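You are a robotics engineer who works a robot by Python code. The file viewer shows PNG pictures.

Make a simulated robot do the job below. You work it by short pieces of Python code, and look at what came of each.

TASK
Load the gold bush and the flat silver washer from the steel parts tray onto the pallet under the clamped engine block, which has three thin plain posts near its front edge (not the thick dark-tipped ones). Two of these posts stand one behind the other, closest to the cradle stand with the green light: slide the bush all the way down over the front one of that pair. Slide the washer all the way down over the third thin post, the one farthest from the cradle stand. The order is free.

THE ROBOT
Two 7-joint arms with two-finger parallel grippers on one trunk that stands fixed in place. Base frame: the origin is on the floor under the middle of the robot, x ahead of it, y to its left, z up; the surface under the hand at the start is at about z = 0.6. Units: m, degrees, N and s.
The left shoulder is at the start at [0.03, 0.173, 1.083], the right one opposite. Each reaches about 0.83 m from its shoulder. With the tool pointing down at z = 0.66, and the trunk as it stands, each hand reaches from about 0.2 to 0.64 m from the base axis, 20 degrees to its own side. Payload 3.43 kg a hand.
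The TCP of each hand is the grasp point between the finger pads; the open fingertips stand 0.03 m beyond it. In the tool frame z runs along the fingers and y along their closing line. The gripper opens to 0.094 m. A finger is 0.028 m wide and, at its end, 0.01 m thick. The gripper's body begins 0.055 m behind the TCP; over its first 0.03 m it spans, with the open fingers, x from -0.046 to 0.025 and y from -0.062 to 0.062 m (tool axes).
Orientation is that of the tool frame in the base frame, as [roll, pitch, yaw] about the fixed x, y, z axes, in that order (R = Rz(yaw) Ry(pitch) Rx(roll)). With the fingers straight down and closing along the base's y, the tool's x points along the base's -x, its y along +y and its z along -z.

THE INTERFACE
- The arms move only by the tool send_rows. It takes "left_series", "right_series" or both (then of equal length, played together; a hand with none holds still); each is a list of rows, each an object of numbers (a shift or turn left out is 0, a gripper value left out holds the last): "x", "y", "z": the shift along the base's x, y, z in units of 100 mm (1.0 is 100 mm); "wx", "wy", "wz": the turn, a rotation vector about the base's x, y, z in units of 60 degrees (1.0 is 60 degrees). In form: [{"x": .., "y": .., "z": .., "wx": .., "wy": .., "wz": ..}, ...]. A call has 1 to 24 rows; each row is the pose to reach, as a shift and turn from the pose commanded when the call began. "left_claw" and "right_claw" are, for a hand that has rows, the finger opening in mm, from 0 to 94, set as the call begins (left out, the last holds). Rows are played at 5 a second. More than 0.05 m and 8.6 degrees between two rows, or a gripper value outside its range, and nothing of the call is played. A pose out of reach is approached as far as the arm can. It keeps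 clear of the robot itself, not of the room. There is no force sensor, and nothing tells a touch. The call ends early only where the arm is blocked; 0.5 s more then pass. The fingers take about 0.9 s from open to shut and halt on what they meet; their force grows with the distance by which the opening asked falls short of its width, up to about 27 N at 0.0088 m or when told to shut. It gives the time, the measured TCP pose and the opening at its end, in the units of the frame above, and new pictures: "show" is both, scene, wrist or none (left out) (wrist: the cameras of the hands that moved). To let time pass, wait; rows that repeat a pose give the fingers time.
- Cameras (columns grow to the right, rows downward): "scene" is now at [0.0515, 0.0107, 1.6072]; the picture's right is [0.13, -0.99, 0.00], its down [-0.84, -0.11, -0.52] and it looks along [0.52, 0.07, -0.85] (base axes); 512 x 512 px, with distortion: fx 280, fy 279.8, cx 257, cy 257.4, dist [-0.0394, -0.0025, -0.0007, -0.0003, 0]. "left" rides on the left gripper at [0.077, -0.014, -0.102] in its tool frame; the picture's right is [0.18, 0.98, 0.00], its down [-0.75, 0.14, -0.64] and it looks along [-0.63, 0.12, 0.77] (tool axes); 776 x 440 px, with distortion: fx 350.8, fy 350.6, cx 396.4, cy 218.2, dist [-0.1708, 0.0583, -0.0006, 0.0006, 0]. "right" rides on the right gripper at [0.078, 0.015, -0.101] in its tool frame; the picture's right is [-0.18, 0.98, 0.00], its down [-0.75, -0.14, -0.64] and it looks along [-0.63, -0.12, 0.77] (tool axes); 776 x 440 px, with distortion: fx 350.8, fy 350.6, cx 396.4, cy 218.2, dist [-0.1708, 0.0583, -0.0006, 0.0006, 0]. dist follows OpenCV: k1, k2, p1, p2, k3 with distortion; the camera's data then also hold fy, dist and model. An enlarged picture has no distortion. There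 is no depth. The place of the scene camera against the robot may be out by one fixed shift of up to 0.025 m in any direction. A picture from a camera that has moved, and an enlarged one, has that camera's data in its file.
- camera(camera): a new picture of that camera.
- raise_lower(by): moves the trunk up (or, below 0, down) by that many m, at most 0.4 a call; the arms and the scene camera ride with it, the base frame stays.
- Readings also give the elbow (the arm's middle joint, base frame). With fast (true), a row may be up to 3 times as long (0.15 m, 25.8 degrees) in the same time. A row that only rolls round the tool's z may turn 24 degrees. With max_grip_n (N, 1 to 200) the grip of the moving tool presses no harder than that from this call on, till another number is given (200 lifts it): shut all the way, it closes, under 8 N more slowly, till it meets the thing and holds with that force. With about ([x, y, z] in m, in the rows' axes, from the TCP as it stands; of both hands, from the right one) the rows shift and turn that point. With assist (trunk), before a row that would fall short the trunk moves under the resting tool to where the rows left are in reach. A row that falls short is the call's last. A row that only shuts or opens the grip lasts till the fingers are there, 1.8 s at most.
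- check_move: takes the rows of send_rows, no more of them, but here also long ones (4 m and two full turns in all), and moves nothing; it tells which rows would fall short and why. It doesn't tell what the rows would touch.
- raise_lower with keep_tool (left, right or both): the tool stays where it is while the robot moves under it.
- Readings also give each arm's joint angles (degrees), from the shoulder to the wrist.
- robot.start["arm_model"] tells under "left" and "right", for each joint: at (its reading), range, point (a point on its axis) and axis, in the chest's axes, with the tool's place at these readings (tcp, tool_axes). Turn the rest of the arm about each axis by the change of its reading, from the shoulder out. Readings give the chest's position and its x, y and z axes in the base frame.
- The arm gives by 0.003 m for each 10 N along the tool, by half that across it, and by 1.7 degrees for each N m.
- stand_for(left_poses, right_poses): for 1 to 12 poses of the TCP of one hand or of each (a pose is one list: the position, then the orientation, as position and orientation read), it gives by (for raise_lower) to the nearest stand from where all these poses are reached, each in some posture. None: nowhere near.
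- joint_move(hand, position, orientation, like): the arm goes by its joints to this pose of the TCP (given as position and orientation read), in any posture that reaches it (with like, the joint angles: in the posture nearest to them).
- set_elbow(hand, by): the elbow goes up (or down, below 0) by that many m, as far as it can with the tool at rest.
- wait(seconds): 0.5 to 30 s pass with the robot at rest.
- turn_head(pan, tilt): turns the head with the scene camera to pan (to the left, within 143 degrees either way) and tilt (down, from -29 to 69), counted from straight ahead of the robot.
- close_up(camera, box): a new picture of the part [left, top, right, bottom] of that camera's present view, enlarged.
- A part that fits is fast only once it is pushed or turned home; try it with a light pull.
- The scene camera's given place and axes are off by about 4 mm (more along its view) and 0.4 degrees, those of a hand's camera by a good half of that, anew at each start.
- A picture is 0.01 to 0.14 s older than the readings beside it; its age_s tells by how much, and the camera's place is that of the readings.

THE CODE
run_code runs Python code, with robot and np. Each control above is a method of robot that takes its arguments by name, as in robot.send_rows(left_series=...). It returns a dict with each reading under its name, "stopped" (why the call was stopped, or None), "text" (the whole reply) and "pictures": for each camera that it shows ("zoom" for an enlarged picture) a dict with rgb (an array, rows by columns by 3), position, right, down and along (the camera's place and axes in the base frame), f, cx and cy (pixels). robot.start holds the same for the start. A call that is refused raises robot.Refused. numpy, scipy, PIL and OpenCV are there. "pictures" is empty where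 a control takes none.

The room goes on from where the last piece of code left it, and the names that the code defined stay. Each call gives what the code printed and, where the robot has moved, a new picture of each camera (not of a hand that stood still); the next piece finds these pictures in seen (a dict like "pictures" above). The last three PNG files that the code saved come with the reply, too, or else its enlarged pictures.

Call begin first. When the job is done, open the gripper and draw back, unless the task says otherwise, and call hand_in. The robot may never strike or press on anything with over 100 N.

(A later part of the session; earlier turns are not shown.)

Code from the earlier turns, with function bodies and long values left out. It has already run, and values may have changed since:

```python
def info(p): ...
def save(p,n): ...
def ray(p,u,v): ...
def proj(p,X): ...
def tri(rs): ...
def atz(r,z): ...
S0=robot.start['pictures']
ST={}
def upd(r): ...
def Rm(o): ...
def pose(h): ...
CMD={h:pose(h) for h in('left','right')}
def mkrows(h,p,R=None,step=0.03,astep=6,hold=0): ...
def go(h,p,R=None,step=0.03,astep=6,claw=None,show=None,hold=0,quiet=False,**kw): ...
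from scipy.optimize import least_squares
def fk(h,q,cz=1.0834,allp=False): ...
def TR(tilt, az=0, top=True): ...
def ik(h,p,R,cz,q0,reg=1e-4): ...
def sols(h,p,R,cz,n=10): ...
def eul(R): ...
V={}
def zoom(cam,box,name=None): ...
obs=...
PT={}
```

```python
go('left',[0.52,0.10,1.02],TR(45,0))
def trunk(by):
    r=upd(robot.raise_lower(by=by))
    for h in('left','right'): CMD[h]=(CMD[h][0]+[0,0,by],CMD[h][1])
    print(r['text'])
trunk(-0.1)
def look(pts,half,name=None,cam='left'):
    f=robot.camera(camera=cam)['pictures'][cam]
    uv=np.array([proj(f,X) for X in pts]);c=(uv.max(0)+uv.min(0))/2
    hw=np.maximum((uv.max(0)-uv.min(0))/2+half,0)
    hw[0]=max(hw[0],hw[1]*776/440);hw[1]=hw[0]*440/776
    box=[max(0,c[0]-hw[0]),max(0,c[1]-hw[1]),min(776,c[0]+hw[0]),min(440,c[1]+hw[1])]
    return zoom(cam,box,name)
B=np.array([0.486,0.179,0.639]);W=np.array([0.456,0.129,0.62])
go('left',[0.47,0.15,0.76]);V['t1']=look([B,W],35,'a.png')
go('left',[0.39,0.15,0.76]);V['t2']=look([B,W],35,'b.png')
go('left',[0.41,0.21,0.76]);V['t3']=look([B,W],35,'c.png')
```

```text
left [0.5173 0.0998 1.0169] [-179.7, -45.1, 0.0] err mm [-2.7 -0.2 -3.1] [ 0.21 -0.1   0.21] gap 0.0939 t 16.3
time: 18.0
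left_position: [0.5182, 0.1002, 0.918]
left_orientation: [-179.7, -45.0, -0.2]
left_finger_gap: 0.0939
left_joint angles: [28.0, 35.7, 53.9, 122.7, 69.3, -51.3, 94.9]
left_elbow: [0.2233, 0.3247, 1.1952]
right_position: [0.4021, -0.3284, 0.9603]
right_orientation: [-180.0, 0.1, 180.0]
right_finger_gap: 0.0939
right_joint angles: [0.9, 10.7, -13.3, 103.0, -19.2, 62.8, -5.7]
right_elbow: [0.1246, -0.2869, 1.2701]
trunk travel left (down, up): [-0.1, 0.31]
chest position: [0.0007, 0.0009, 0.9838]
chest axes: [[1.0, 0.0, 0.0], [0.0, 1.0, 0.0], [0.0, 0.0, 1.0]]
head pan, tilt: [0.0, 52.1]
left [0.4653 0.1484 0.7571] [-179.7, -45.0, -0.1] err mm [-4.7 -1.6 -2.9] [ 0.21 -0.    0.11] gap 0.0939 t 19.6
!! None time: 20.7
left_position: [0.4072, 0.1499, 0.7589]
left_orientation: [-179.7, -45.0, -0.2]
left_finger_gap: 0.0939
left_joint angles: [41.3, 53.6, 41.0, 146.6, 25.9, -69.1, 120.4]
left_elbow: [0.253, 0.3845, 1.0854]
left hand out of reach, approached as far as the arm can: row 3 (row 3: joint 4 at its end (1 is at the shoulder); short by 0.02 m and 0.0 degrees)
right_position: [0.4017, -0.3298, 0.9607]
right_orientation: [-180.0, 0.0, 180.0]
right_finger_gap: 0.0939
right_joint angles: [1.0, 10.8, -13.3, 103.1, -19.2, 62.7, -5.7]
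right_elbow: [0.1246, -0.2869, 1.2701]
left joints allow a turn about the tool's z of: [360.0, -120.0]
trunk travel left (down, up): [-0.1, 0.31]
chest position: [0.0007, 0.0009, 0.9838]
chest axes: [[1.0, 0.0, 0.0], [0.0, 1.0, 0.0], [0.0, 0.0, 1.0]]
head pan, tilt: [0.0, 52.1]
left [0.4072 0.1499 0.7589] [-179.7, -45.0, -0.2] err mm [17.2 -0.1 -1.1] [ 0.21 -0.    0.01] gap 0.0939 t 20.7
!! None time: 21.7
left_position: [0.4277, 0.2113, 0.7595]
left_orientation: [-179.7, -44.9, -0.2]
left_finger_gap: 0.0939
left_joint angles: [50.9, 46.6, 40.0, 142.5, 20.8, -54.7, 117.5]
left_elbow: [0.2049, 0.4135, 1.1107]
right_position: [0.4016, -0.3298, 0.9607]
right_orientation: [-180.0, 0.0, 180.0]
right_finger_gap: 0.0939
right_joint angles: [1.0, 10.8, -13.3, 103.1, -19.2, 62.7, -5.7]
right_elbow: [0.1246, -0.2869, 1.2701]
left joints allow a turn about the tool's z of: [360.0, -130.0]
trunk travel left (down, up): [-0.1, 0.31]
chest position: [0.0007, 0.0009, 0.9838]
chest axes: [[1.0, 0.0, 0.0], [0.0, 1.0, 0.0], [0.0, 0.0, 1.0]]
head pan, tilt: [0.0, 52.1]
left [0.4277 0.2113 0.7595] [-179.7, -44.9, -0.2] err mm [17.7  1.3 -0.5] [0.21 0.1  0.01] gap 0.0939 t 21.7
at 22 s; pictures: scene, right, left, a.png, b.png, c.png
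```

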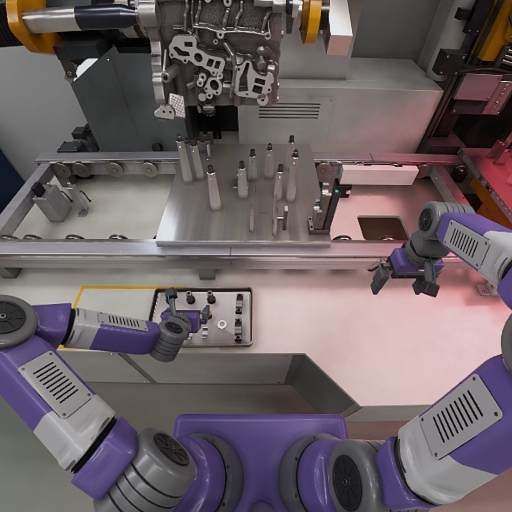

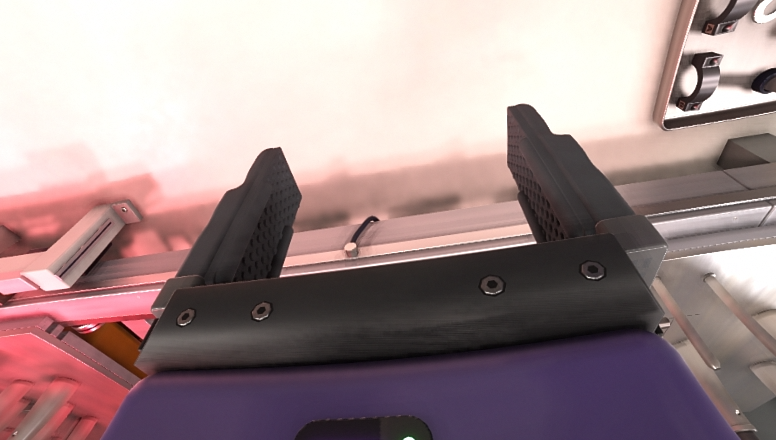

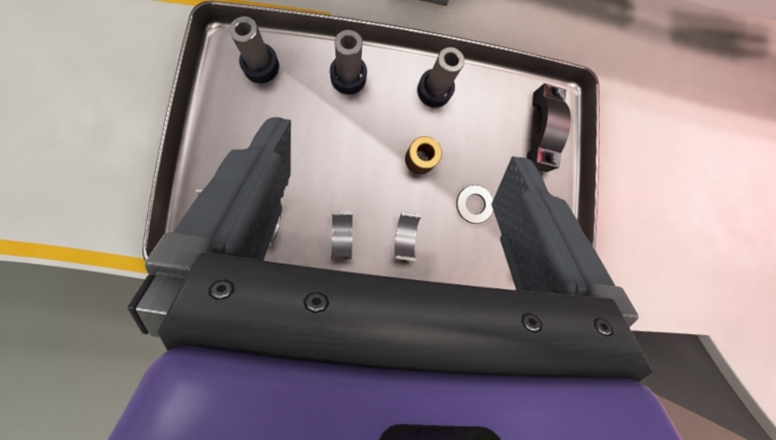

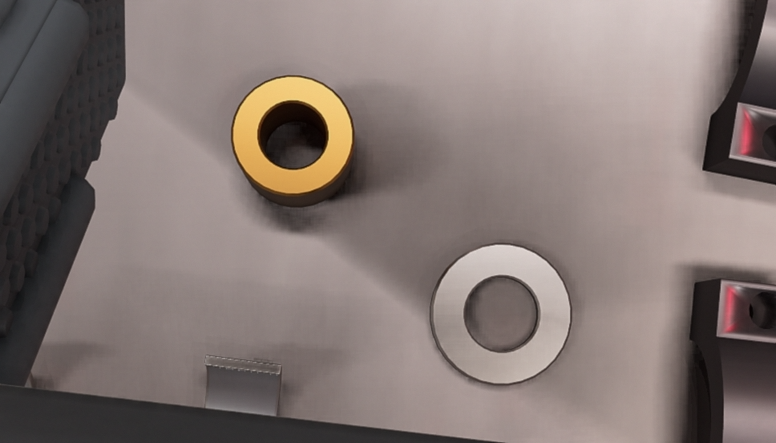

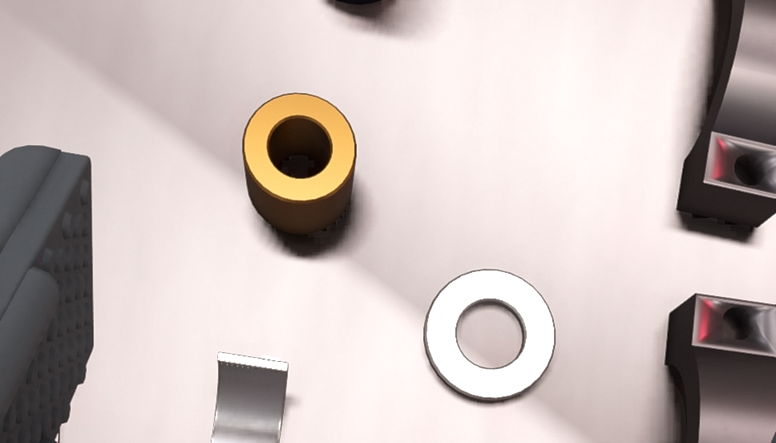

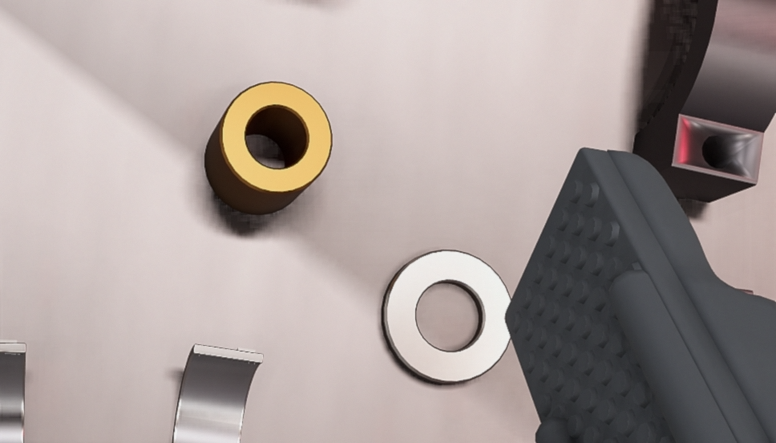

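```python
ks=('t0z','t1','t2','t3')
B,e=tri([ray(V[k],*uv) for k,uv in zip(ks,[(325.5,213),(293,135),(299.5,147),(276.5,136)])]);print('bush top',B,e)
W,e=tri([ray(V[k],*uv) for k,uv in zip(ks,[(439.5,309.5),(501.5,313.5),(490.5,334),(449,315.5)])]);print('washer top',W,e)
print(tri([ray(V[k],*uv) for k,uv in zip(ks,[(325.5,213),(293,135),(299.5,147),(276.5,136)])]+[ray(S0['left'],362,88)]))
print(tri([ray(V[k],*uv) for k,uv in zip(ks,[(439.5,309.5),(501.5,313.5),(490.5,334),(449,315.5)])]+[ray(S0['left'],332,61)]))
def dia(k,X,a,b): return np.linalg.norm(atz(ray(V[k],*a),X[2])-atz(ray(V[k],*b),X[2]))
print('bush OD,ID',dia('t1',B,(232,135),(354,135)),dia('t1',B,(258,135),(328,135)))
print('wash OD,ID',dia('t1',W,(432,313),(571,313)),dia('t1',W,(464,313),(539,313)))
for i in range(3):
    r=upd(robot.wait(seconds=0.5));print(r['left_position'],r['left_orientation'])
for k in ks: print(info(V[k]))
```

```text
bush top [0.48745706 0.17882    0.62897441] [0.001, 0.0008, 0.0002, 0.0019]
washer top [0.45728242 0.12761597 0.60745996] [0.0014, 0.0007, 0.0002, 0.002]
(array([0.48737576, 0.17902631, 0.63094479]), [0.0011, 0.0012, 0.0008, 0.0017, 0.0016])
(array([0.45725153, 0.12843204, 0.6134312 ]), [0.0014, 0.0008, 0.0013, 0.0025, 0.0027])
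bush OD,ID 0.024971791770816286 0.014327698686494665
wash OD,ID 0.03184084947530295 0.01717967949576151
[0.4277, 0.2109, 0.7595] [-179.7, -45.0, -0.2]
[0.4278, 0.2111, 0.7596] [-179.7, -45.0, -0.2]
[0.4277, 0.211, 0.7596] [-179.7, -45.0, -0.2]
{'position': [0.4519, 0.1849, 1.0466], 'right': [0.1332, -0.9821, 0.1328], 'down': [-0.9865, -0.1444, -0.078], 'along': [0.0957, -0.1206, -0.9881], 'f': 1086.0, 'cx': 440.6, 'cy': 215.3, 'age_s': 0.079}
{'position': [0.4474, 0.1621, 0.883], 'right': [0.1297, -0.9835, 0.126], 'down': [-0.9868, -0.1404, -0.0807], 'along': [0.097, -0.1139, -0.9888], 'f': 1220.3, 'cx': 499.9, 'cy': 234.4, 'age_s': 0.103}
{'position': [0.3903, 0.1642, 0.8855], 'right': [0.1316, -0.9832, 0.1269], 'down': [-0.9867, -0.1422, -0.0789], 'along': [0.0956, -0.1149, -0.9888], 'f': 1164.2, 'cx': 450.9, 'cy': 493.1, 'age_s': 0.082}
{'position': [0.4106, 0.2252, 0.8846], 'right': [0.1318, -0.9831, 0.1265], 'down': [-0.9866, -0.1425, -0.0793], 'along': [0.096, -0.1144, -0.9888], 'f': 1200.6, 'cx': 175.5, 'cy': 364.7, 'age_s': 0.096}
at 23 s; pictures: scene
```

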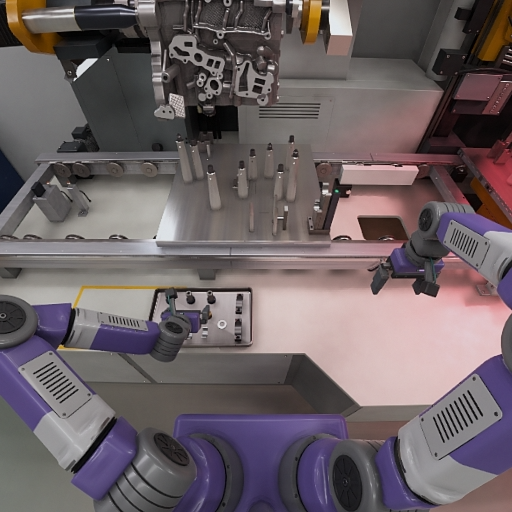

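```python
CMD['left']=pose('left')
fr=zoom('left',[440,140,640,310],'a.png');fl=zoom('left',[160,100,360,270],'b.png')
print(info(fr),info(fl),fr['rgb'].shape)
def totool(p,h='left'):
    P,R=pose(h);Ri=R.inv();q=dict(p)
    q['position']=Ri.apply(np.array(p['position'])-P)
    for k in('right','down','along'):q[k]=Ri.apply(p[k])
    return q
print(info(totool(fr)))
frt=totool(fr);flt=totool(fl)
z=zoom('scene',[140,270,230,360],'c.png')
```

```text
{'position': [0.4106, 0.225, 0.8847], 'right': [0.1316, -0.9832, 0.1261], 'down': [-0.9865, -0.1423, -0.0801], 'along': [0.0967, -0.1139, -0.9888], 'f': 834.8, 'cx': 18.7, 'cy': 202.6, 'age_s': 0.087} {'position': [0.4106, 0.225, 0.8847], 'right': [0.1316, -0.9832, 0.1261], 'down': [-0.9865, -0.1423, -0.0801], 'along': [0.0967, -0.1139, -0.9888], 'f': 833.5, 'cx': 740.2, 'cy': 308.4, 'age_s': 0.087} (443, 776, 3)
{'position': [0.0763, -0.0145, -0.1005], 'right': [0.1846, 0.9828, 0.0012], 'down': [-0.7538, 0.1424, -0.6413], 'along': [-0.6305, 0.1176, 0.7672], 'f': 834.8, 'cx': 18.7, 'cy': 202.6, 'age_s': 0.087}
at 23 s; pictures: a.png, b.png, c.png
```

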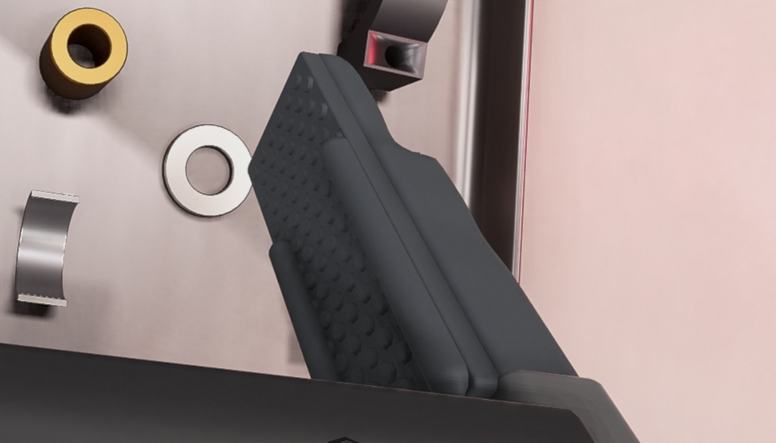

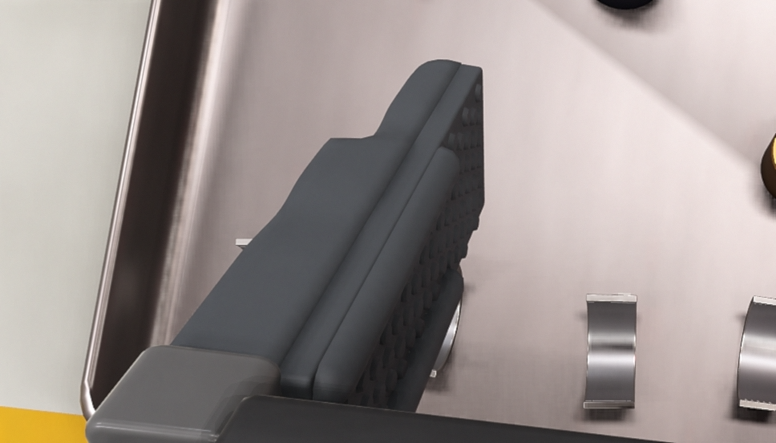

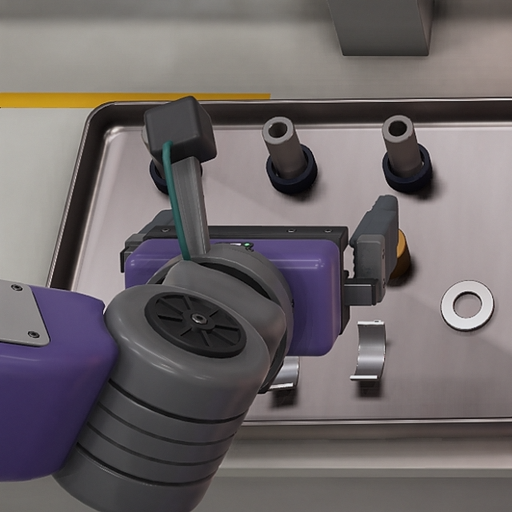

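```python
def aty(r,y):
    o,d=r;return o+d*(y-o[1])/d[1]
for uv in[(301,53),(249,170),(273,240),(269,250),(312,378),(325,143),(345,138)]: print('R',uv,(aty(ray(frt,*uv),0.047)*1000).round(1))
for uv in[(483,69),(485,205),(460,262),(458,153),(415,412)]: print('L',uv,(aty(ray(flt,*uv),-0.047)*1000).round(1))
from scipy.ndimage import map_coordinates, gaussian_filter
def edgepts(p,X,rad,band=0.0012,n=72,normal=(0,0,1),sign=0,chan=None):
    im=np.asarray(p['rgb']).astype(float)
    g=im.mean(2) if chan is None else im@np.array(chan,float)
    g=gaussian_filter(g,0.8)
    nn=np.array(normal,float);nn/=np.linalg.norm(nn);e1=np.cross([0,1,0],nn);e1/=np.linalg.norm(e1);e2=np.cross(nn,e1)
    out=[]
    for a in np.linspace(0,2*np.pi,n,endpoint=False):
        e=np.cos(a)*e1+np.sin(a)*e2
        u0=proj(p,X+e*(rad-band));u1=proj(p,X+e*(rad+band))
        s=np.linspace(0,1,81);uv=u0+s[:,None]*(u1-u0)
        v=map_coordinates(g,[uv[:,1],uv[:,0]],order=1);d=np.gradient(v)
        d=np.abs(d) if sign==0 else d*sign
        i=np.argmax(d)
        if 2<i<78: out.append(uv[i])
    return np.array(out)
def fitcirc(p,pts,z):
    Q=np.array([atz(ray(p,*uv),z) for uv in pts])[:,:2]
    f=lambda c:np.linalg.norm(Q-c[:2],axis=1)-c[2]
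    s=least_squares(f,np.r_[Q.mean(0),0.01],loss='cauchy',f_scale=1e-4)
    return s.x,np.median(np.abs(s.fun))
cen={'B':[(325.5,213),(293,135),(299.5,147),(276.5,136)],'W':[(439.5,309.5),(501.5,313.5),(490.5,334),(449,315.5)]}
for nm,z,ro,ri in(('B',0.63,0.0124,0.0071),('W',0.608,0.0158,0.0086)):
    for k,uv in zip(ks,cen[nm]):
        X=atz(ray(V[k],*uv),z)
        o,eo=fitcirc(V[k],edgepts(V[k],X,ro,sign=-1),z);i,ei=fitcirc(V[k],edgepts(V[k],X,ri,sign=1),z)
        print(nm,k,(o*1000).round(2),(i*1000).round(2),round(eo*1000,3),round(ei*1000,3),'h',round(V[k]['position'][2]-z,4))
```

```text
R (301, 53) [13.6 47.  27.3]
R (249, 170) [-11.9  47.   26.6]
R (273, 240) [-12.   47.    6.8]
R (269, 250) [-14.   47.    6.4]
R (312, 378) [-14.   47.  -21.6]
R (325, 143) [ 9.5 47.   6.3]
R (345, 138) [13.7 47.   1.9]
L (483, 69) [  8.7 -47.   36.1]
L (485, 205) [-19.7 -47.   36.5]
L (460, 262) [-19.6 -47.   17.8]
L (458, 153) [  2.  -47.   18.8]
L (415, 412) [-28.1 -47.  -10.4]
B t0z [486.83 178.24  12.25] [486.75 178.23   7.31] 0.046 0.05 h 0.4166
B t1 [486.65 178.4   12.13] [486.66 178.4    7.26] 0.025 0.031 h 0.253
B t2 [487.07 178.62  12.15] [487.19 178.63   7.29] 0.032 0.025 h 0.2555
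B t3 [488.43 180.27  12.11] [488.47 180.24   7.28] 0.038 0.031 h 0.2546
W t0z [456.48 126.83  15.77] [456.41 126.85   8.92] 0.064 0.069 h 0.4386
W t1 [456.64 127.68  15.68] [456.62 127.67   8.8 ] 0.032 0.035 h 0.275
W t2 [457.37 127.5   15.78] [457.36 127.52   8.84] 0.034 0.043 h 0.2775
W t3 [458.76 128.89  15.68] [458.77 128.91   8.83] 0.043 0.037 h 0.2766
at 23 s; pictures: none, as the robot has not moved
```

```python
def tcp_for(G,R,lead=0.0,up=0.0):
    # TCP so that the fingers' low corner lies 'lead' ahead of and 'up' above G
    fwd=R.apply([0,0,1.]);fwd[2]=0;fwd/=np.linalg.norm(fwd)
    return np.array(G)+fwd*lead+[0,0,up]-R.apply([-0.0135,0,0.030])
def settle(t=0.5):
    r=upd(robot.wait(seconds=t));P,R=pose('left')
    print('settled',P,ST['left_orientation'],'vs cmd',((P-CMD['left'][0])*1000).round(1),'gap',ST['left_finger_gap'])
print('cap near end top',tri([ray(V['t1'],775,312),ray(V['t2'],752,322),ray(V['t0z'],586,308)]))
print('cap2 ear',tri([ray(V['t2'],753,169),ray(V['t3'],719,152),ray(V['t0z'],592,213)]))
print('valve',tri([ray(V['t0'],373,160),ray(seen['left'],451,59)]))
print('tray rim corner',tri([ray(V['t0'],486,153),ray(seen['left'],596,69)]))
R0=TR(45,0)
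Bxy=np.array([0.487,0.1785])
r=go('left',tcp_for([*Bxy,0.605],R0,-0.004,0.075),R0,claw=50,hold=2);settle()
V['b1']=look([[*Bxy,0.63]],60,'a.png')
```

```text
cap near end top (array([0.46398092, 0.07219582, 0.6326411 ]), [0.0005, 0.0012, 0.0007])
cap2 ear (array([0.50340237, 0.07279699, 0.62441282]), [0.0009, 0.0013, 0.0008])
valve (array([0.55157448, 0.1739661 , 0.65883366]), [0.0013, 0.0013])
tray rim corner (array([0.59420867, 0.03179313, 0.62942091]), [0.0023, 0.0023])
left [0.4739 0.1776 0.7078] [179.6, -44.9, 0.2] err mm [ 2.6 -0.9 -3. ] [-0.28  0.1  -0.08] gap 0.0502 t 24.5
settled [0.4738 0.1777 0.708 ] [179.6, -45.0, 0.2] vs cmd [ 2.5 -0.8 -2.8] gap 0.0502
at 25 s; pictures: scene, left, a.png
```

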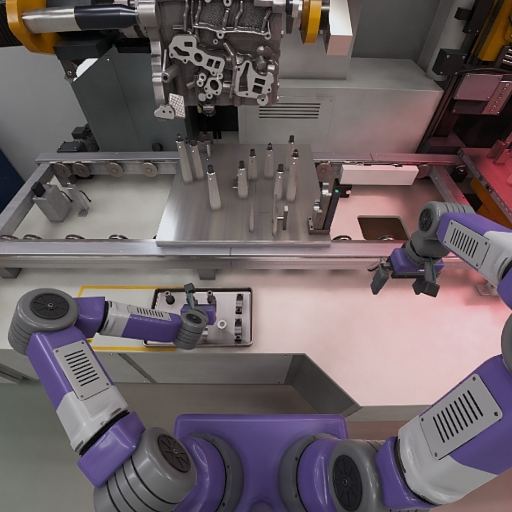

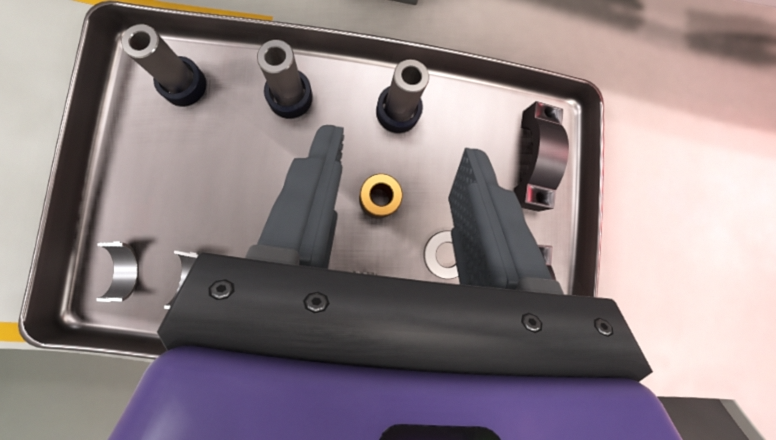

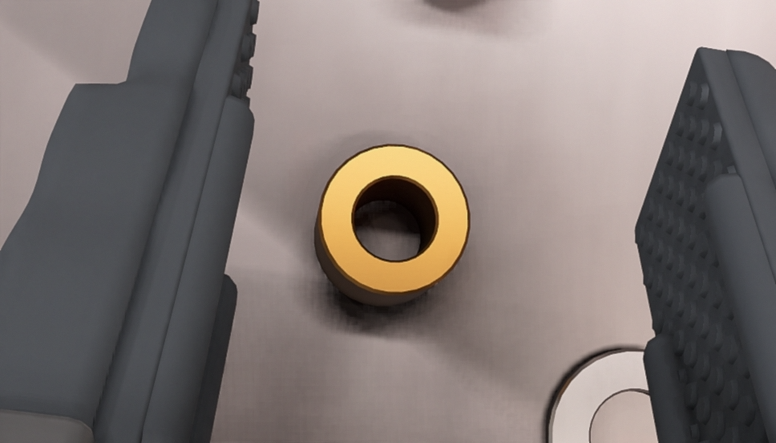

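```python
def rel(d,step=0.01,hold=2,**kw):
    r=go('left',CMD['left'][0]+np.array(d),step=step,hold=hold,**kw);return r
def circ(p,X0,z,ro,ri):
    X=np.array([X0[0],X0[1],z])
    for band in(0.003,0.0012):
        o,eo=fitcirc(p,edgepts(p,X,ro,band=band,sign=-1),z);X[:2]=o[:2]
    i,ei=fitcirc(p,edgepts(p,X,ri,sign=1),z)
    print('outer',(o*1000).round(2),'inner',(i*1000).round(2),'res',round(eo*1000,3),round(ei*1000,3),'h',round(p['position'][2]-z,4))
    return o,i
circ(V['b1'],Bxy,0.63,0.0121,0.0073)
rel([-0.002,0.002,-0.043]);settle()
V['b2']=look([[*Bxy,0.63]],65,'a.png')
circ(V['b2'],Bxy,0.63,0.0121,0.0073);print(info(V['b2']))
```

```text
outer [488.23 178.41  12.05] inner [488.24 178.41   7.23] res 0.029 0.016 h 0.2041
left [0.4676 0.1796 0.6662] [179.6, -45.0, 0.3] err mm [-1.7 -0.9 -1.6] [-0.28 -0.    0.02] gap 0.0502 t 26.4
settled [0.4677 0.1796 0.6665] [179.6, -45.0, 0.3] vs cmd [-1.6 -0.9 -1.3] gap 0.0502
outer [488.04 180.24  11.89] inner [487.46 179.69   7.4 ] res 0.413 0.438 h 0.1627
{'position': [0.4504, 0.1958, 0.7927], 'right': [0.1291, -0.9824, 0.135], 'down': [-0.987, -0.1403, -0.0775], 'along': [0.0951, -0.1233, -0.9878], 'f': 1147.7, 'cx': 391.4, 'cy': 374.9, 'age_s': 0.088}
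at 27 s; pictures: scene, left, a.png
```

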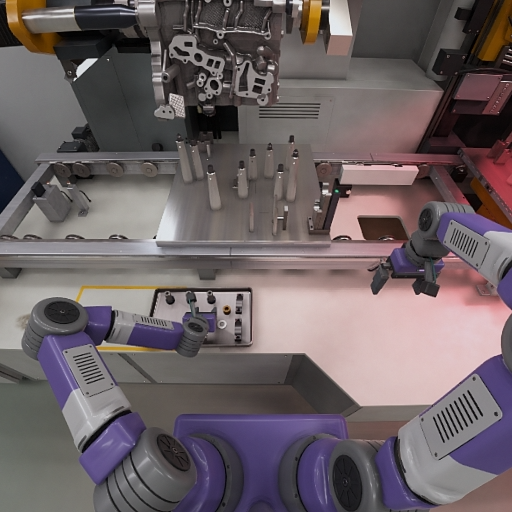

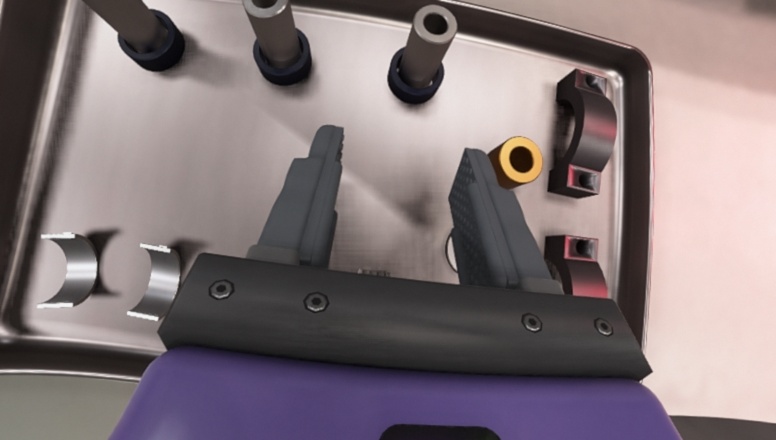

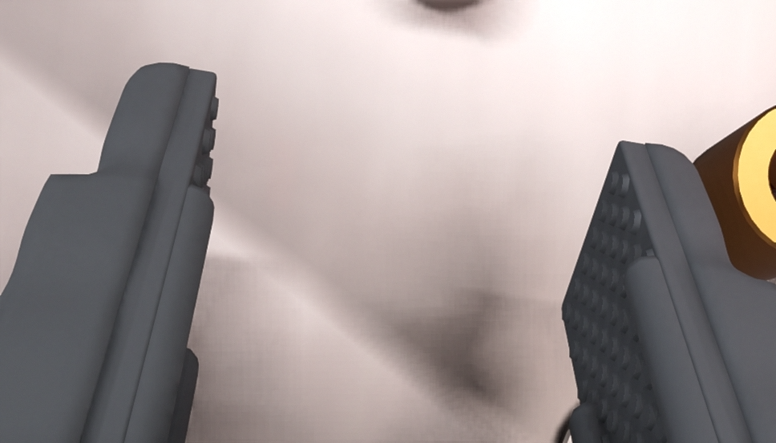

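```python
old=seen['left']
print('bush now',atz(ray(old,520,160),0.63))
rel([0,0,0.06]);settle(1.0)
go('left',[0.46,0.145,0.74],hold=2,claw=70);settle(1.0)
f1=robot.camera(camera='left')['pictures']['left']
settle(2.0)
V['b3']=look([[0.505,0.12,0.63],[0.457,0.128,0.608]],45,'a.png')
z=zoom('scene',[150,265,270,365],'b.png')
```

```text
bush now [0.50482735 0.11594946 0.63      ]
left [0.4685 0.1822 0.7256] [179.6, -44.9, 0.2] err mm [-0.8  1.7 -2.2] [-0.28  0.1  -0.08] gap 0.0502 t 28.8
settled [0.4685 0.1823 0.7254] [179.6, -45.0, 0.3] vs cmd [-0.8  1.8 -2.4] gap 0.0502
left [0.4587 0.1454 0.7393] [179.6, -45.0, 0.3] err mm [-1.3  0.4 -0.7] [-0.28 -0.    0.02] gap 0.0703 t 30.7
settled [0.4588 0.1457 0.7392] [179.6, -45.0, 0.3] vs cmd [-1.2  0.7 -0.8] gap 0.0703
settled [0.4588 0.1456 0.7392] [179.6, -45.0, 0.3] vs cmd [-1.2  0.6 -0.8] gap 0.0703
at 34 s; pictures: scene, left, a.png, b.png
```

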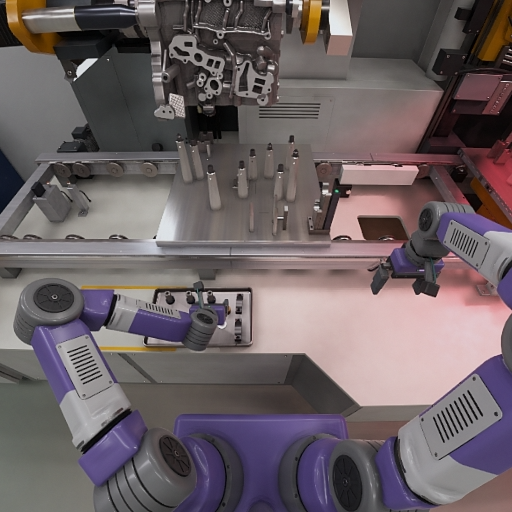

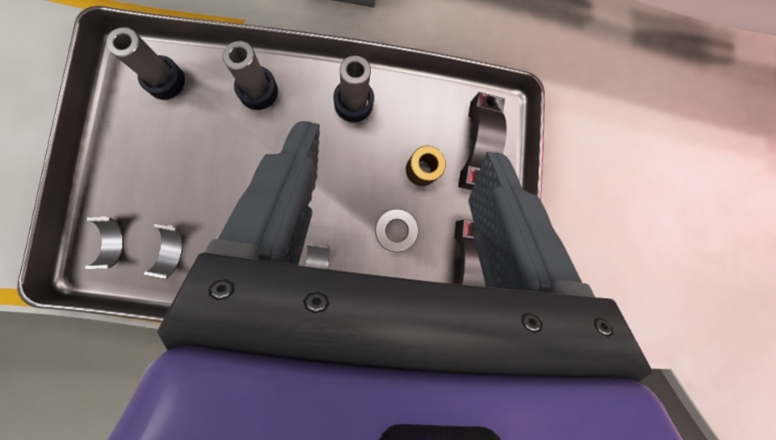

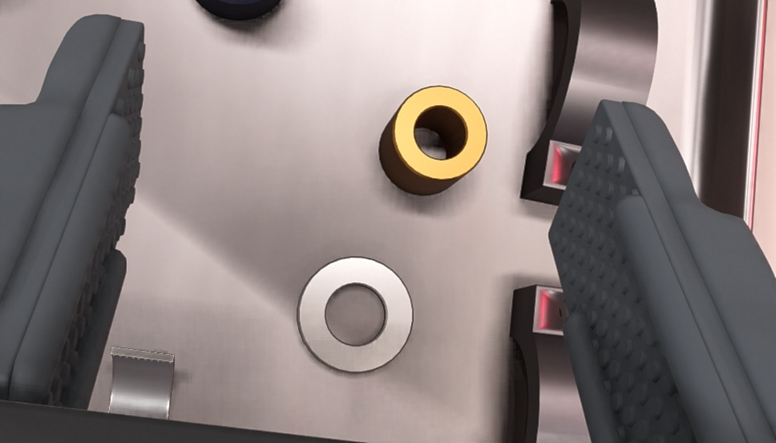

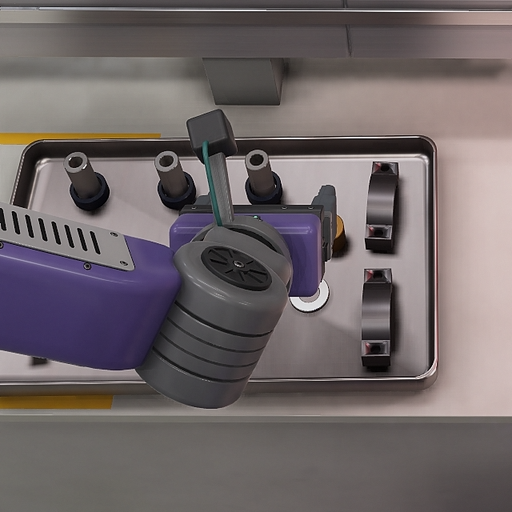

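```python
o,i=circ(V['b3'],atz(ray(V['b3'],440,133),0.63),0.63,0.0121,0.0073);Bxy=o[:2]
circ(V['b3'],atz(ray(V['b3'],356,314),0.608),0.608,0.0157,0.0088)
print('cap2 base corner',atz(ray(V['b3'],521,197),0.605),'cap1 base',atz(ray(V['b3'],514,290),0.605))
print('cap2 ear corner',tri([ray(V['b3'],550,141),ray(V['t2'],711,132),ray(V['t3'],679,115)]))
print('cap1 ear corner',tri([ray(V['b3'],536,286),ray(V['t2'],696,294),ray(V['t1'],721,280)]))
R1=TR(45,-10)
go('left',tcp_for([Bxy[0],Bxy[1]+0.0015,0.605],R1,-0.003,0.065),R1,claw=38,hold=2,step=0.015);settle()
V['b4']=look([[*Bxy,0.63]],65,'a.png')
circ(V['b4'],Bxy,0.63,0.0121,0.0073);print(info(V['b4']))
```

```text
outer [506.14 114.66  12.1 ] inner [506.18 114.6    7.25] res 0.035 0.043 h 0.2358
outer [457.55 127.59  15.72] inner [457.49 127.62   8.83] res 0.038 0.05 h 0.2578
cap2 base corner [0.49801556 0.0837166  0.605     ] cap1 base [0.47086169 0.08262344 0.605     ]
cap2 ear corner (array([0.51214094, 0.08222544, 0.62077733]), [0.0008, 0.0002, 0.0008])
cap1 ear corner (array([0.46981562, 0.08348096, 0.62738651]), [0.0004, 0.0002, 0.0004])
left [0.4917 0.119  0.7002] [179.8, -44.8, -9.8] err mm [ 0.   0.3 -0.6] [-0.11  0.22  0.06] gap 0.0384 t 35.2
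settled [0.4916 0.1189 0.7002] [179.7, -44.8, -9.8] vs cmd [-0.1  0.2 -0.6] gap 0.0384
outer [507.39 114.54  12.09] inner [507.39 114.54   7.25] res 0.022 0.02 h 0.1954
{'position': [0.4777, 0.1377, 0.8254], 'right': [-0.0407, -0.9904, 0.1316], 'down': [-0.9965, 0.0306, -0.0779], 'along': [0.0732, -0.1343, -0.9883], 'f': 1153.7, 'cx': 416.1, 'cy': 307.4, 'age_s': 0.092}
at 36 s; pictures: scene, left, a.png
```

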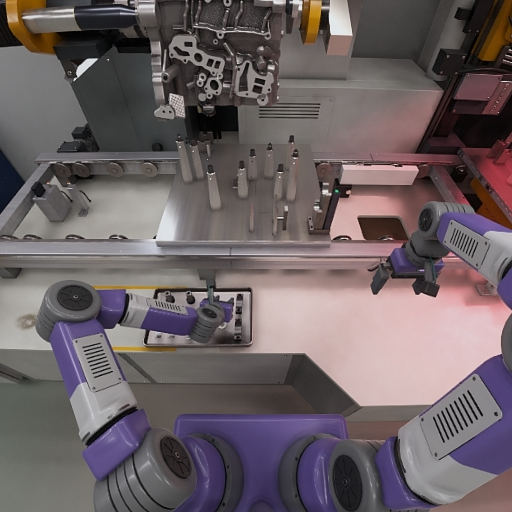

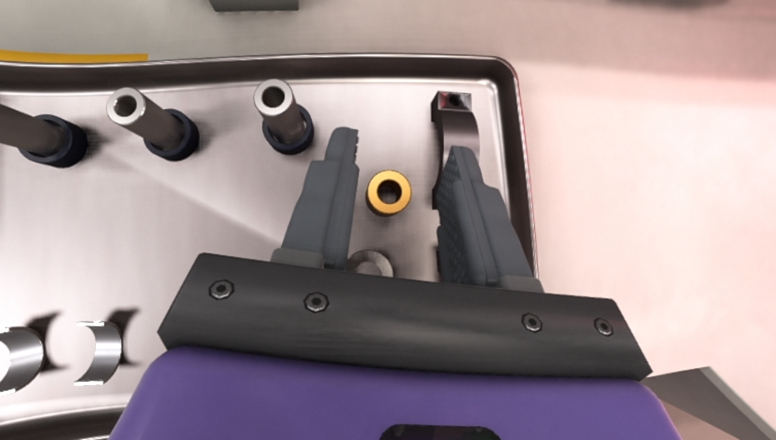

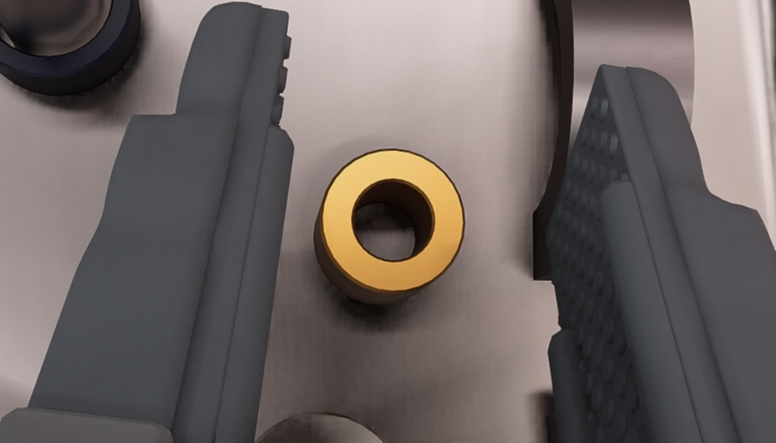

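```python
Bxy=np.array([0.507,0.1145])
go('left',tcp_for([Bxy[0],Bxy[1]+0.0025,0.605],R0,-0.003,0.055),R0,claw=33,hold=2,step=0.01,astep=3)
rel([0,0,-0.019]);settle()
V['b5']=look([[*Bxy,0.63]],65,'a.png')
circ(V['b5'],Bxy,0.63,0.0121,0.0073);print(info(V['b5']))
```

```text
left [0.4933 0.1176 0.6908] [179.6, -44.9, 0.0] err mm [1.  0.6 0. ] [-0.28  0.1  -0.28] gap 0.0336 t 37.0
left [0.4921 0.1177 0.6703] [179.6, -44.9, 0.0] err mm [-0.2  0.7 -1.5] [-0.28  0.1  -0.28] gap 0.0336 t 37.9
settled [0.4921 0.1175 0.6703] [179.6, -44.9, 0.0] vs cmd [-0.2  0.5 -1.5] gap 0.0336
outer [506.07 113.44  12.04] inner [506.07 113.42   7.23] res 0.021 0.019 h 0.1669
{'position': [0.4754, 0.1319, 0.7969], 'right': [0.1258, -0.9831, 0.1334], 'down': [-0.9878, -0.1367, -0.0755], 'along': [0.0924, -0.1223, -0.9882], 'f': 1150.9, 'cx': 398.4, 'cy': 337.6, 'age_s': 0.083}
at 38 s; pictures: scene, left, a.png
```

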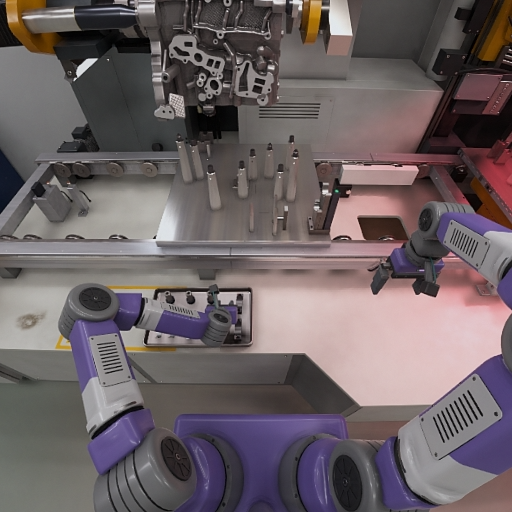

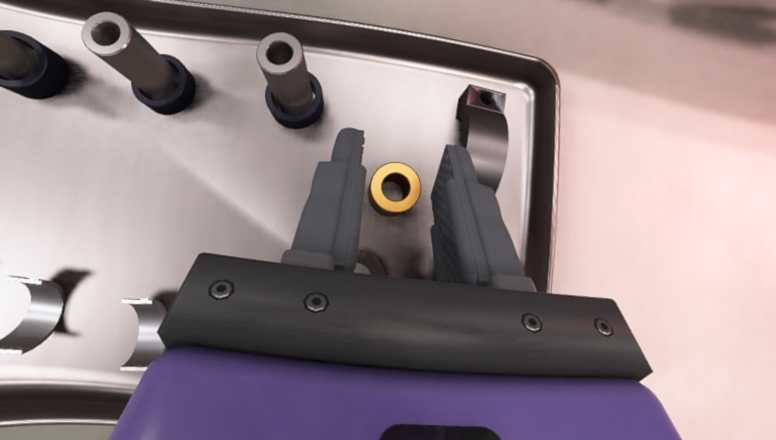

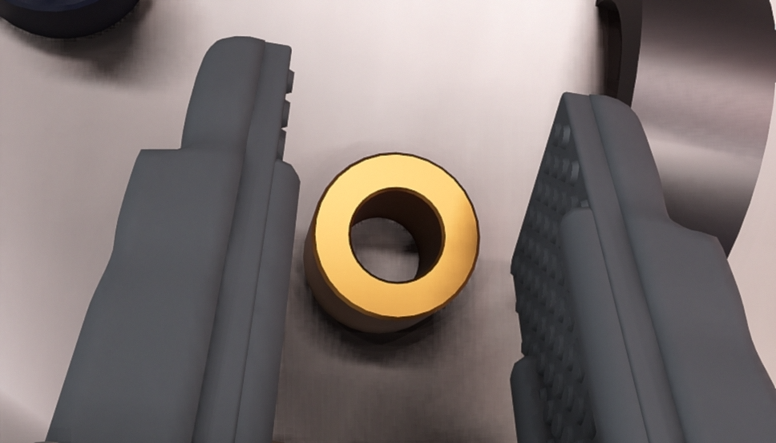

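```python
p5=V['b5']
rl=atz(ray(p5,511,271),0.6395);ru=atz(ray(p5,564,94),0.6585);lu=atz(ray(p5,291,47),0.6585)
print(rl,ru,lu,'mid y',(ru[1]+lu[1])/2,'bush',atz(ray(p5,397,235),0.627))
print('finger outer',atz(ray(p5,640,110),0.66),'cap2 side',atz(ray(p5,597,3),0.62), atz(ray(p5,601,90),0.605))
```

```text
[0.50164517 0.09775825 0.6395    ] [0.52180986 0.09779877 0.6585    ] [0.52193984 0.13245802 0.6585    ] mid y 0.115128394988231 bush [0.50660739 0.11304862 0.627     ]
finger outer [0.52089797 0.08821417 0.66      ] cap2 side [0.55066077 0.08460034 0.62      ] [0.54157174 0.07809125 0.605     ]
at 38 s; pictures: none, as the robot has not moved
```

```python
rel([0.001,-0.001,-0.016],step=0.006);settle()
V['b6']=look([[*Bxy,0.627]],70,'a.png');circ(V['b6'],Bxy,0.627,0.0122,0.0073)
rel([0,0,-0.014],step=0.005);settle()
V['b7']=look([[*Bxy,0.627]],70,'b.png');circ(V['b7'],Bxy,0.627,0.0122,0.0073)
```

```text
left [0.4935 0.1161 0.6552] [179.6, -44.9, 0.0] err mm [ 0.2  0.1 -0.6] [-0.28  0.1  -0.28] gap 0.0336 t 39.5
settled [0.4936 0.116  0.6554] [179.6, -44.9, 0.0] vs cmd [ 0.3  0.  -0.4] gap 0.0336
outer [507.74 113.57  12.21] inner [507.76 113.57   7.32] res 0.018 0.015 h 0.154
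left [0.4927 0.1154 0.6418] [179.6, -44.9, 0.0] err mm [-0.6 -0.6  0. ] [-0.28  0.1  -0.28] gap 0.0336 t 41.1
settled [0.4928 0.1154 0.642 ] [179.6, -44.9, 0.0] vs cmd [-0.5 -0.6  0.2] gap 0.0336
outer [506.58 112.66  12.28] inner [506.59 112.64   7.37] res 0.018 0.018 h 0.1412
at 42 s; pictures: scene, left, a.png, b.png
```

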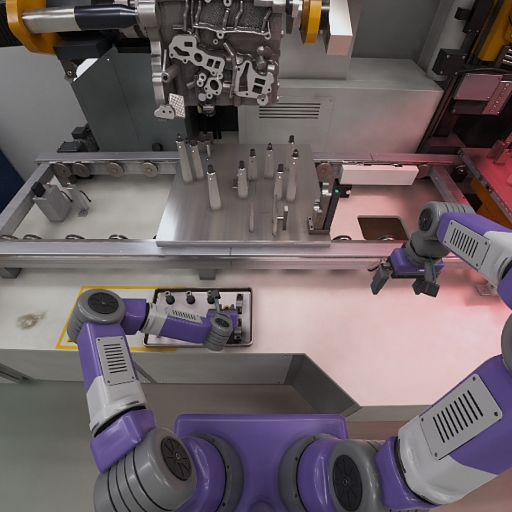

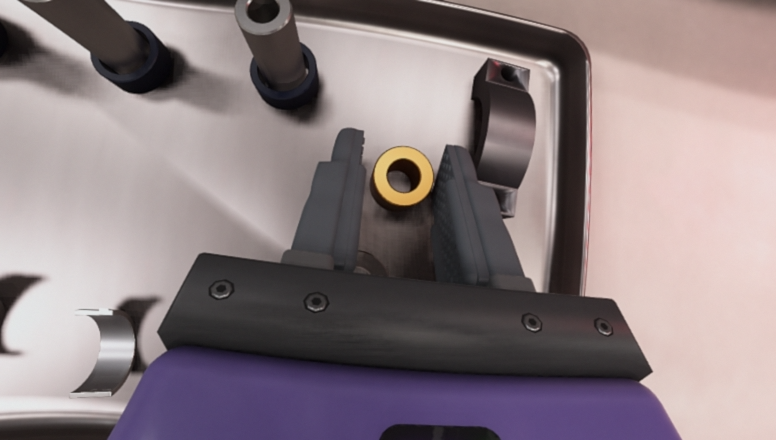

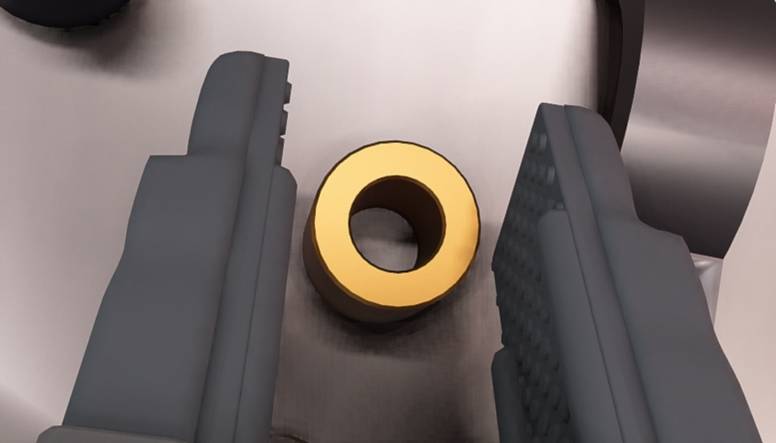

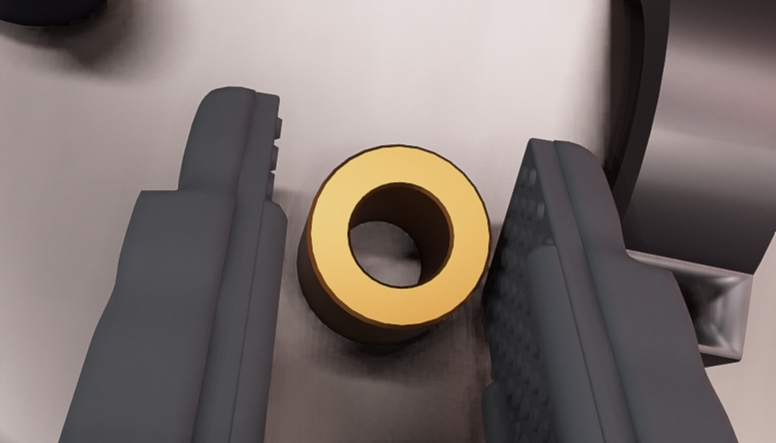

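```python
rel([0.0005,-0.0006,-0.0035],step=0.005)
r=go('left',CMD['left'][0],claw=0,hold=6,max_grip_n=20);settle()
V['b8']=look([[*Bxy,0.627]],70,'a.png');circ(V['b8'],Bxy,0.627,0.0122,0.0073)
Pg,Rg=pose('left')
rel([0,0,0.05],step=0.01);settle()
V['b9']=look([[*Bxy,0.677]],70,'b.png');circ(V['b9'],Bxy,0.677,0.0122,0.0073)
```

```text
left [0.4935 0.1154 0.6379] [179.6, -44.9, 0.0] err mm [-0.3  0.  -0.4] [-0.28  0.1  -0.28] gap 0.0336 t 42.4
left [0.4936 0.1153 0.6378] [179.7, -44.9, 0.4] err mm [-0.2 -0.1 -0.5] [-0.21  0.1   0.19] gap 0.0253 t 44.4
settled [0.4936 0.1153 0.6378] [179.7, -44.9, 0.4] vs cmd [-0.2 -0.1 -0.5] gap 0.0253
outer [507.31 114.08  12.26] inner [507.33 114.06   7.36] res 0.022 0.014 h 0.1373
left [0.4957 0.1171 0.6875] [179.7, -44.9, 0.3] err mm [ 1.9  1.7 -0.8] [-0.21  0.1   0.09] gap 0.0253 t 46.6
settled [0.4957 0.1171 0.6873] [179.7, -44.9, 0.4] vs cmd [ 1.9  1.7 -1. ] gap 0.0253
outer [507.5  114.81  12.11] inner [507.5  114.79   7.26] res 0.02 0.018 h 0.1355
at 47 s; pictures: scene, left, a.png, b.png
```

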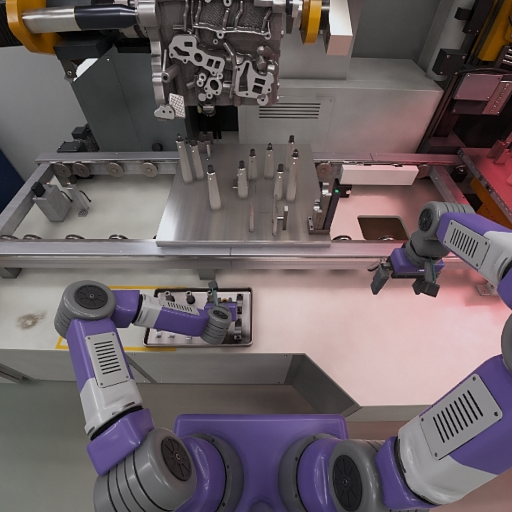

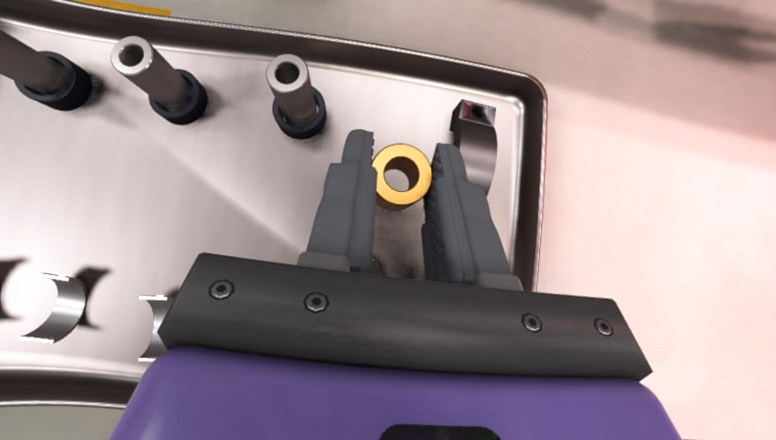

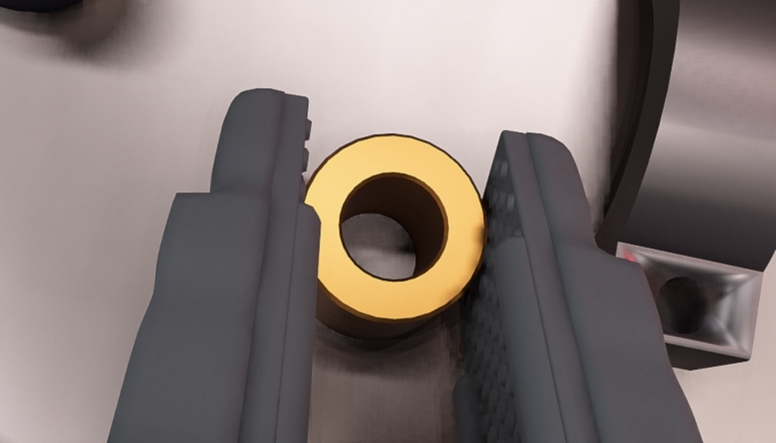

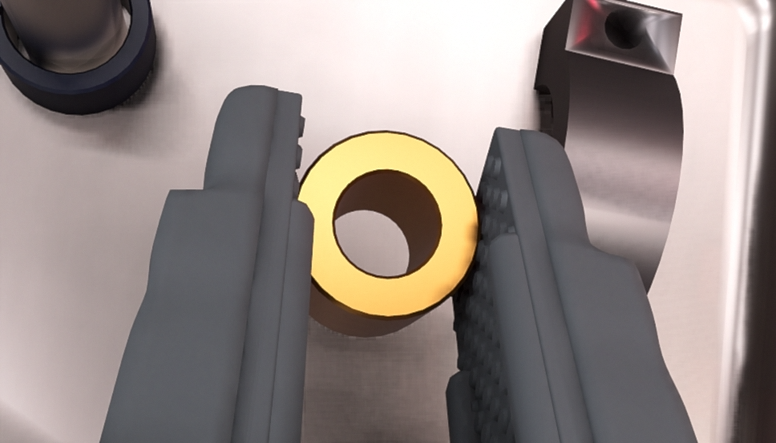

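```python
def camR(p): return np.array([p['right'],p['down'],p['along']]).T
def tocam(p,X): return camR(p).T@(np.array(X)-p['position'])
def fromcam(p,c): return np.array(p['position'])+camR(p)@c
p9=V['b9'];zt=p9['position'][2]-0.138
o,i=circ(p9,[0.5075,0.1148],zt,0.0123,0.0074)
Bt=np.array([i[0],i[1],zt])
pts=edgepts(p9,Bt-[0,0,0.025],i[2],band=0.0012,sign=-1,chan=(0,0,1))
pts=np.array([q for q in pts if np.linalg.norm(atz(ray(p9,*q),zt)[:2]-i[:2])<i[2]-0.0006]);print(len(pts))
for H in(0.02,0.022,0.024,0.026,0.028):
    Q=np.array([atz(ray(p9,*uv),zt-H) for uv in pts])[:,:2]
    s=least_squares(lambda c:np.linalg.norm(Q-c,axis=1)-i[2],i[:2],loss='cauchy',f_scale=1e-4);print(H,((s.x-i[:2])*1000).round(2),np.median(abs(s.fun))*1000)
Btc=tocam(p9,Bt);Bax=camR(p9).T@[0,0,1.]
P,R=pose('left');print('bush top rel TCP',Bt-P)
Btool=R.inv().apply(Bt-P)
R2=TR(45,-12)
go('left',[0.497,0.117,0.99],step=0.025)
F=np.array([0.7033,-0.0500,0.9195])
def tcp_bush(X,R): return np.array(X)-R.apply(Btool)
go('left',tcp_bush(F+[0,0,0.025+0.035],R2),R2,step=0.02,hold=2);settle()
V['f1']=look([F],75,'a.png')
```

```text
outer [508.06 114.51  12.34] inner [508.07 114.49   7.4 ] res 0.024 0.016 h 0.138
29
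0.02 [-1.29  0.69] 0.08726408861783191
0.022 [-0.82  0.45] 0.0813878731502661
0.024 [-0.35  0.2 ] 0.07085167604553144
0.026 [ 0.12 -0.05] 0.05784666780383769
0.028 [ 0.59 -0.31] 0.04522828516767552
bush top rel TCP [ 0.0123685  -0.00261411 -0.0128    ]
left [0.4962 0.1164 0.9902] [179.6, -45.0, 0.5] err mm [-0.8 -0.6  0.2] [-0.28 -0.    0.22] gap 0.0253 t 50.2
left [ 0.6939 -0.0457  0.9902] [-180.0, -45.2, -11.8] err mm [ 2.2 -0.8 -2.1] [-0.04 -0.2   0.2 ] gap 0.0253 t 53.5
settled [ 0.6936 -0.0456  0.9903] [179.9, -45.2, -11.8] vs cmd [ 1.9 -0.7 -2. ] gap 0.0253
at 54 s; pictures: scene, left, a.png
```

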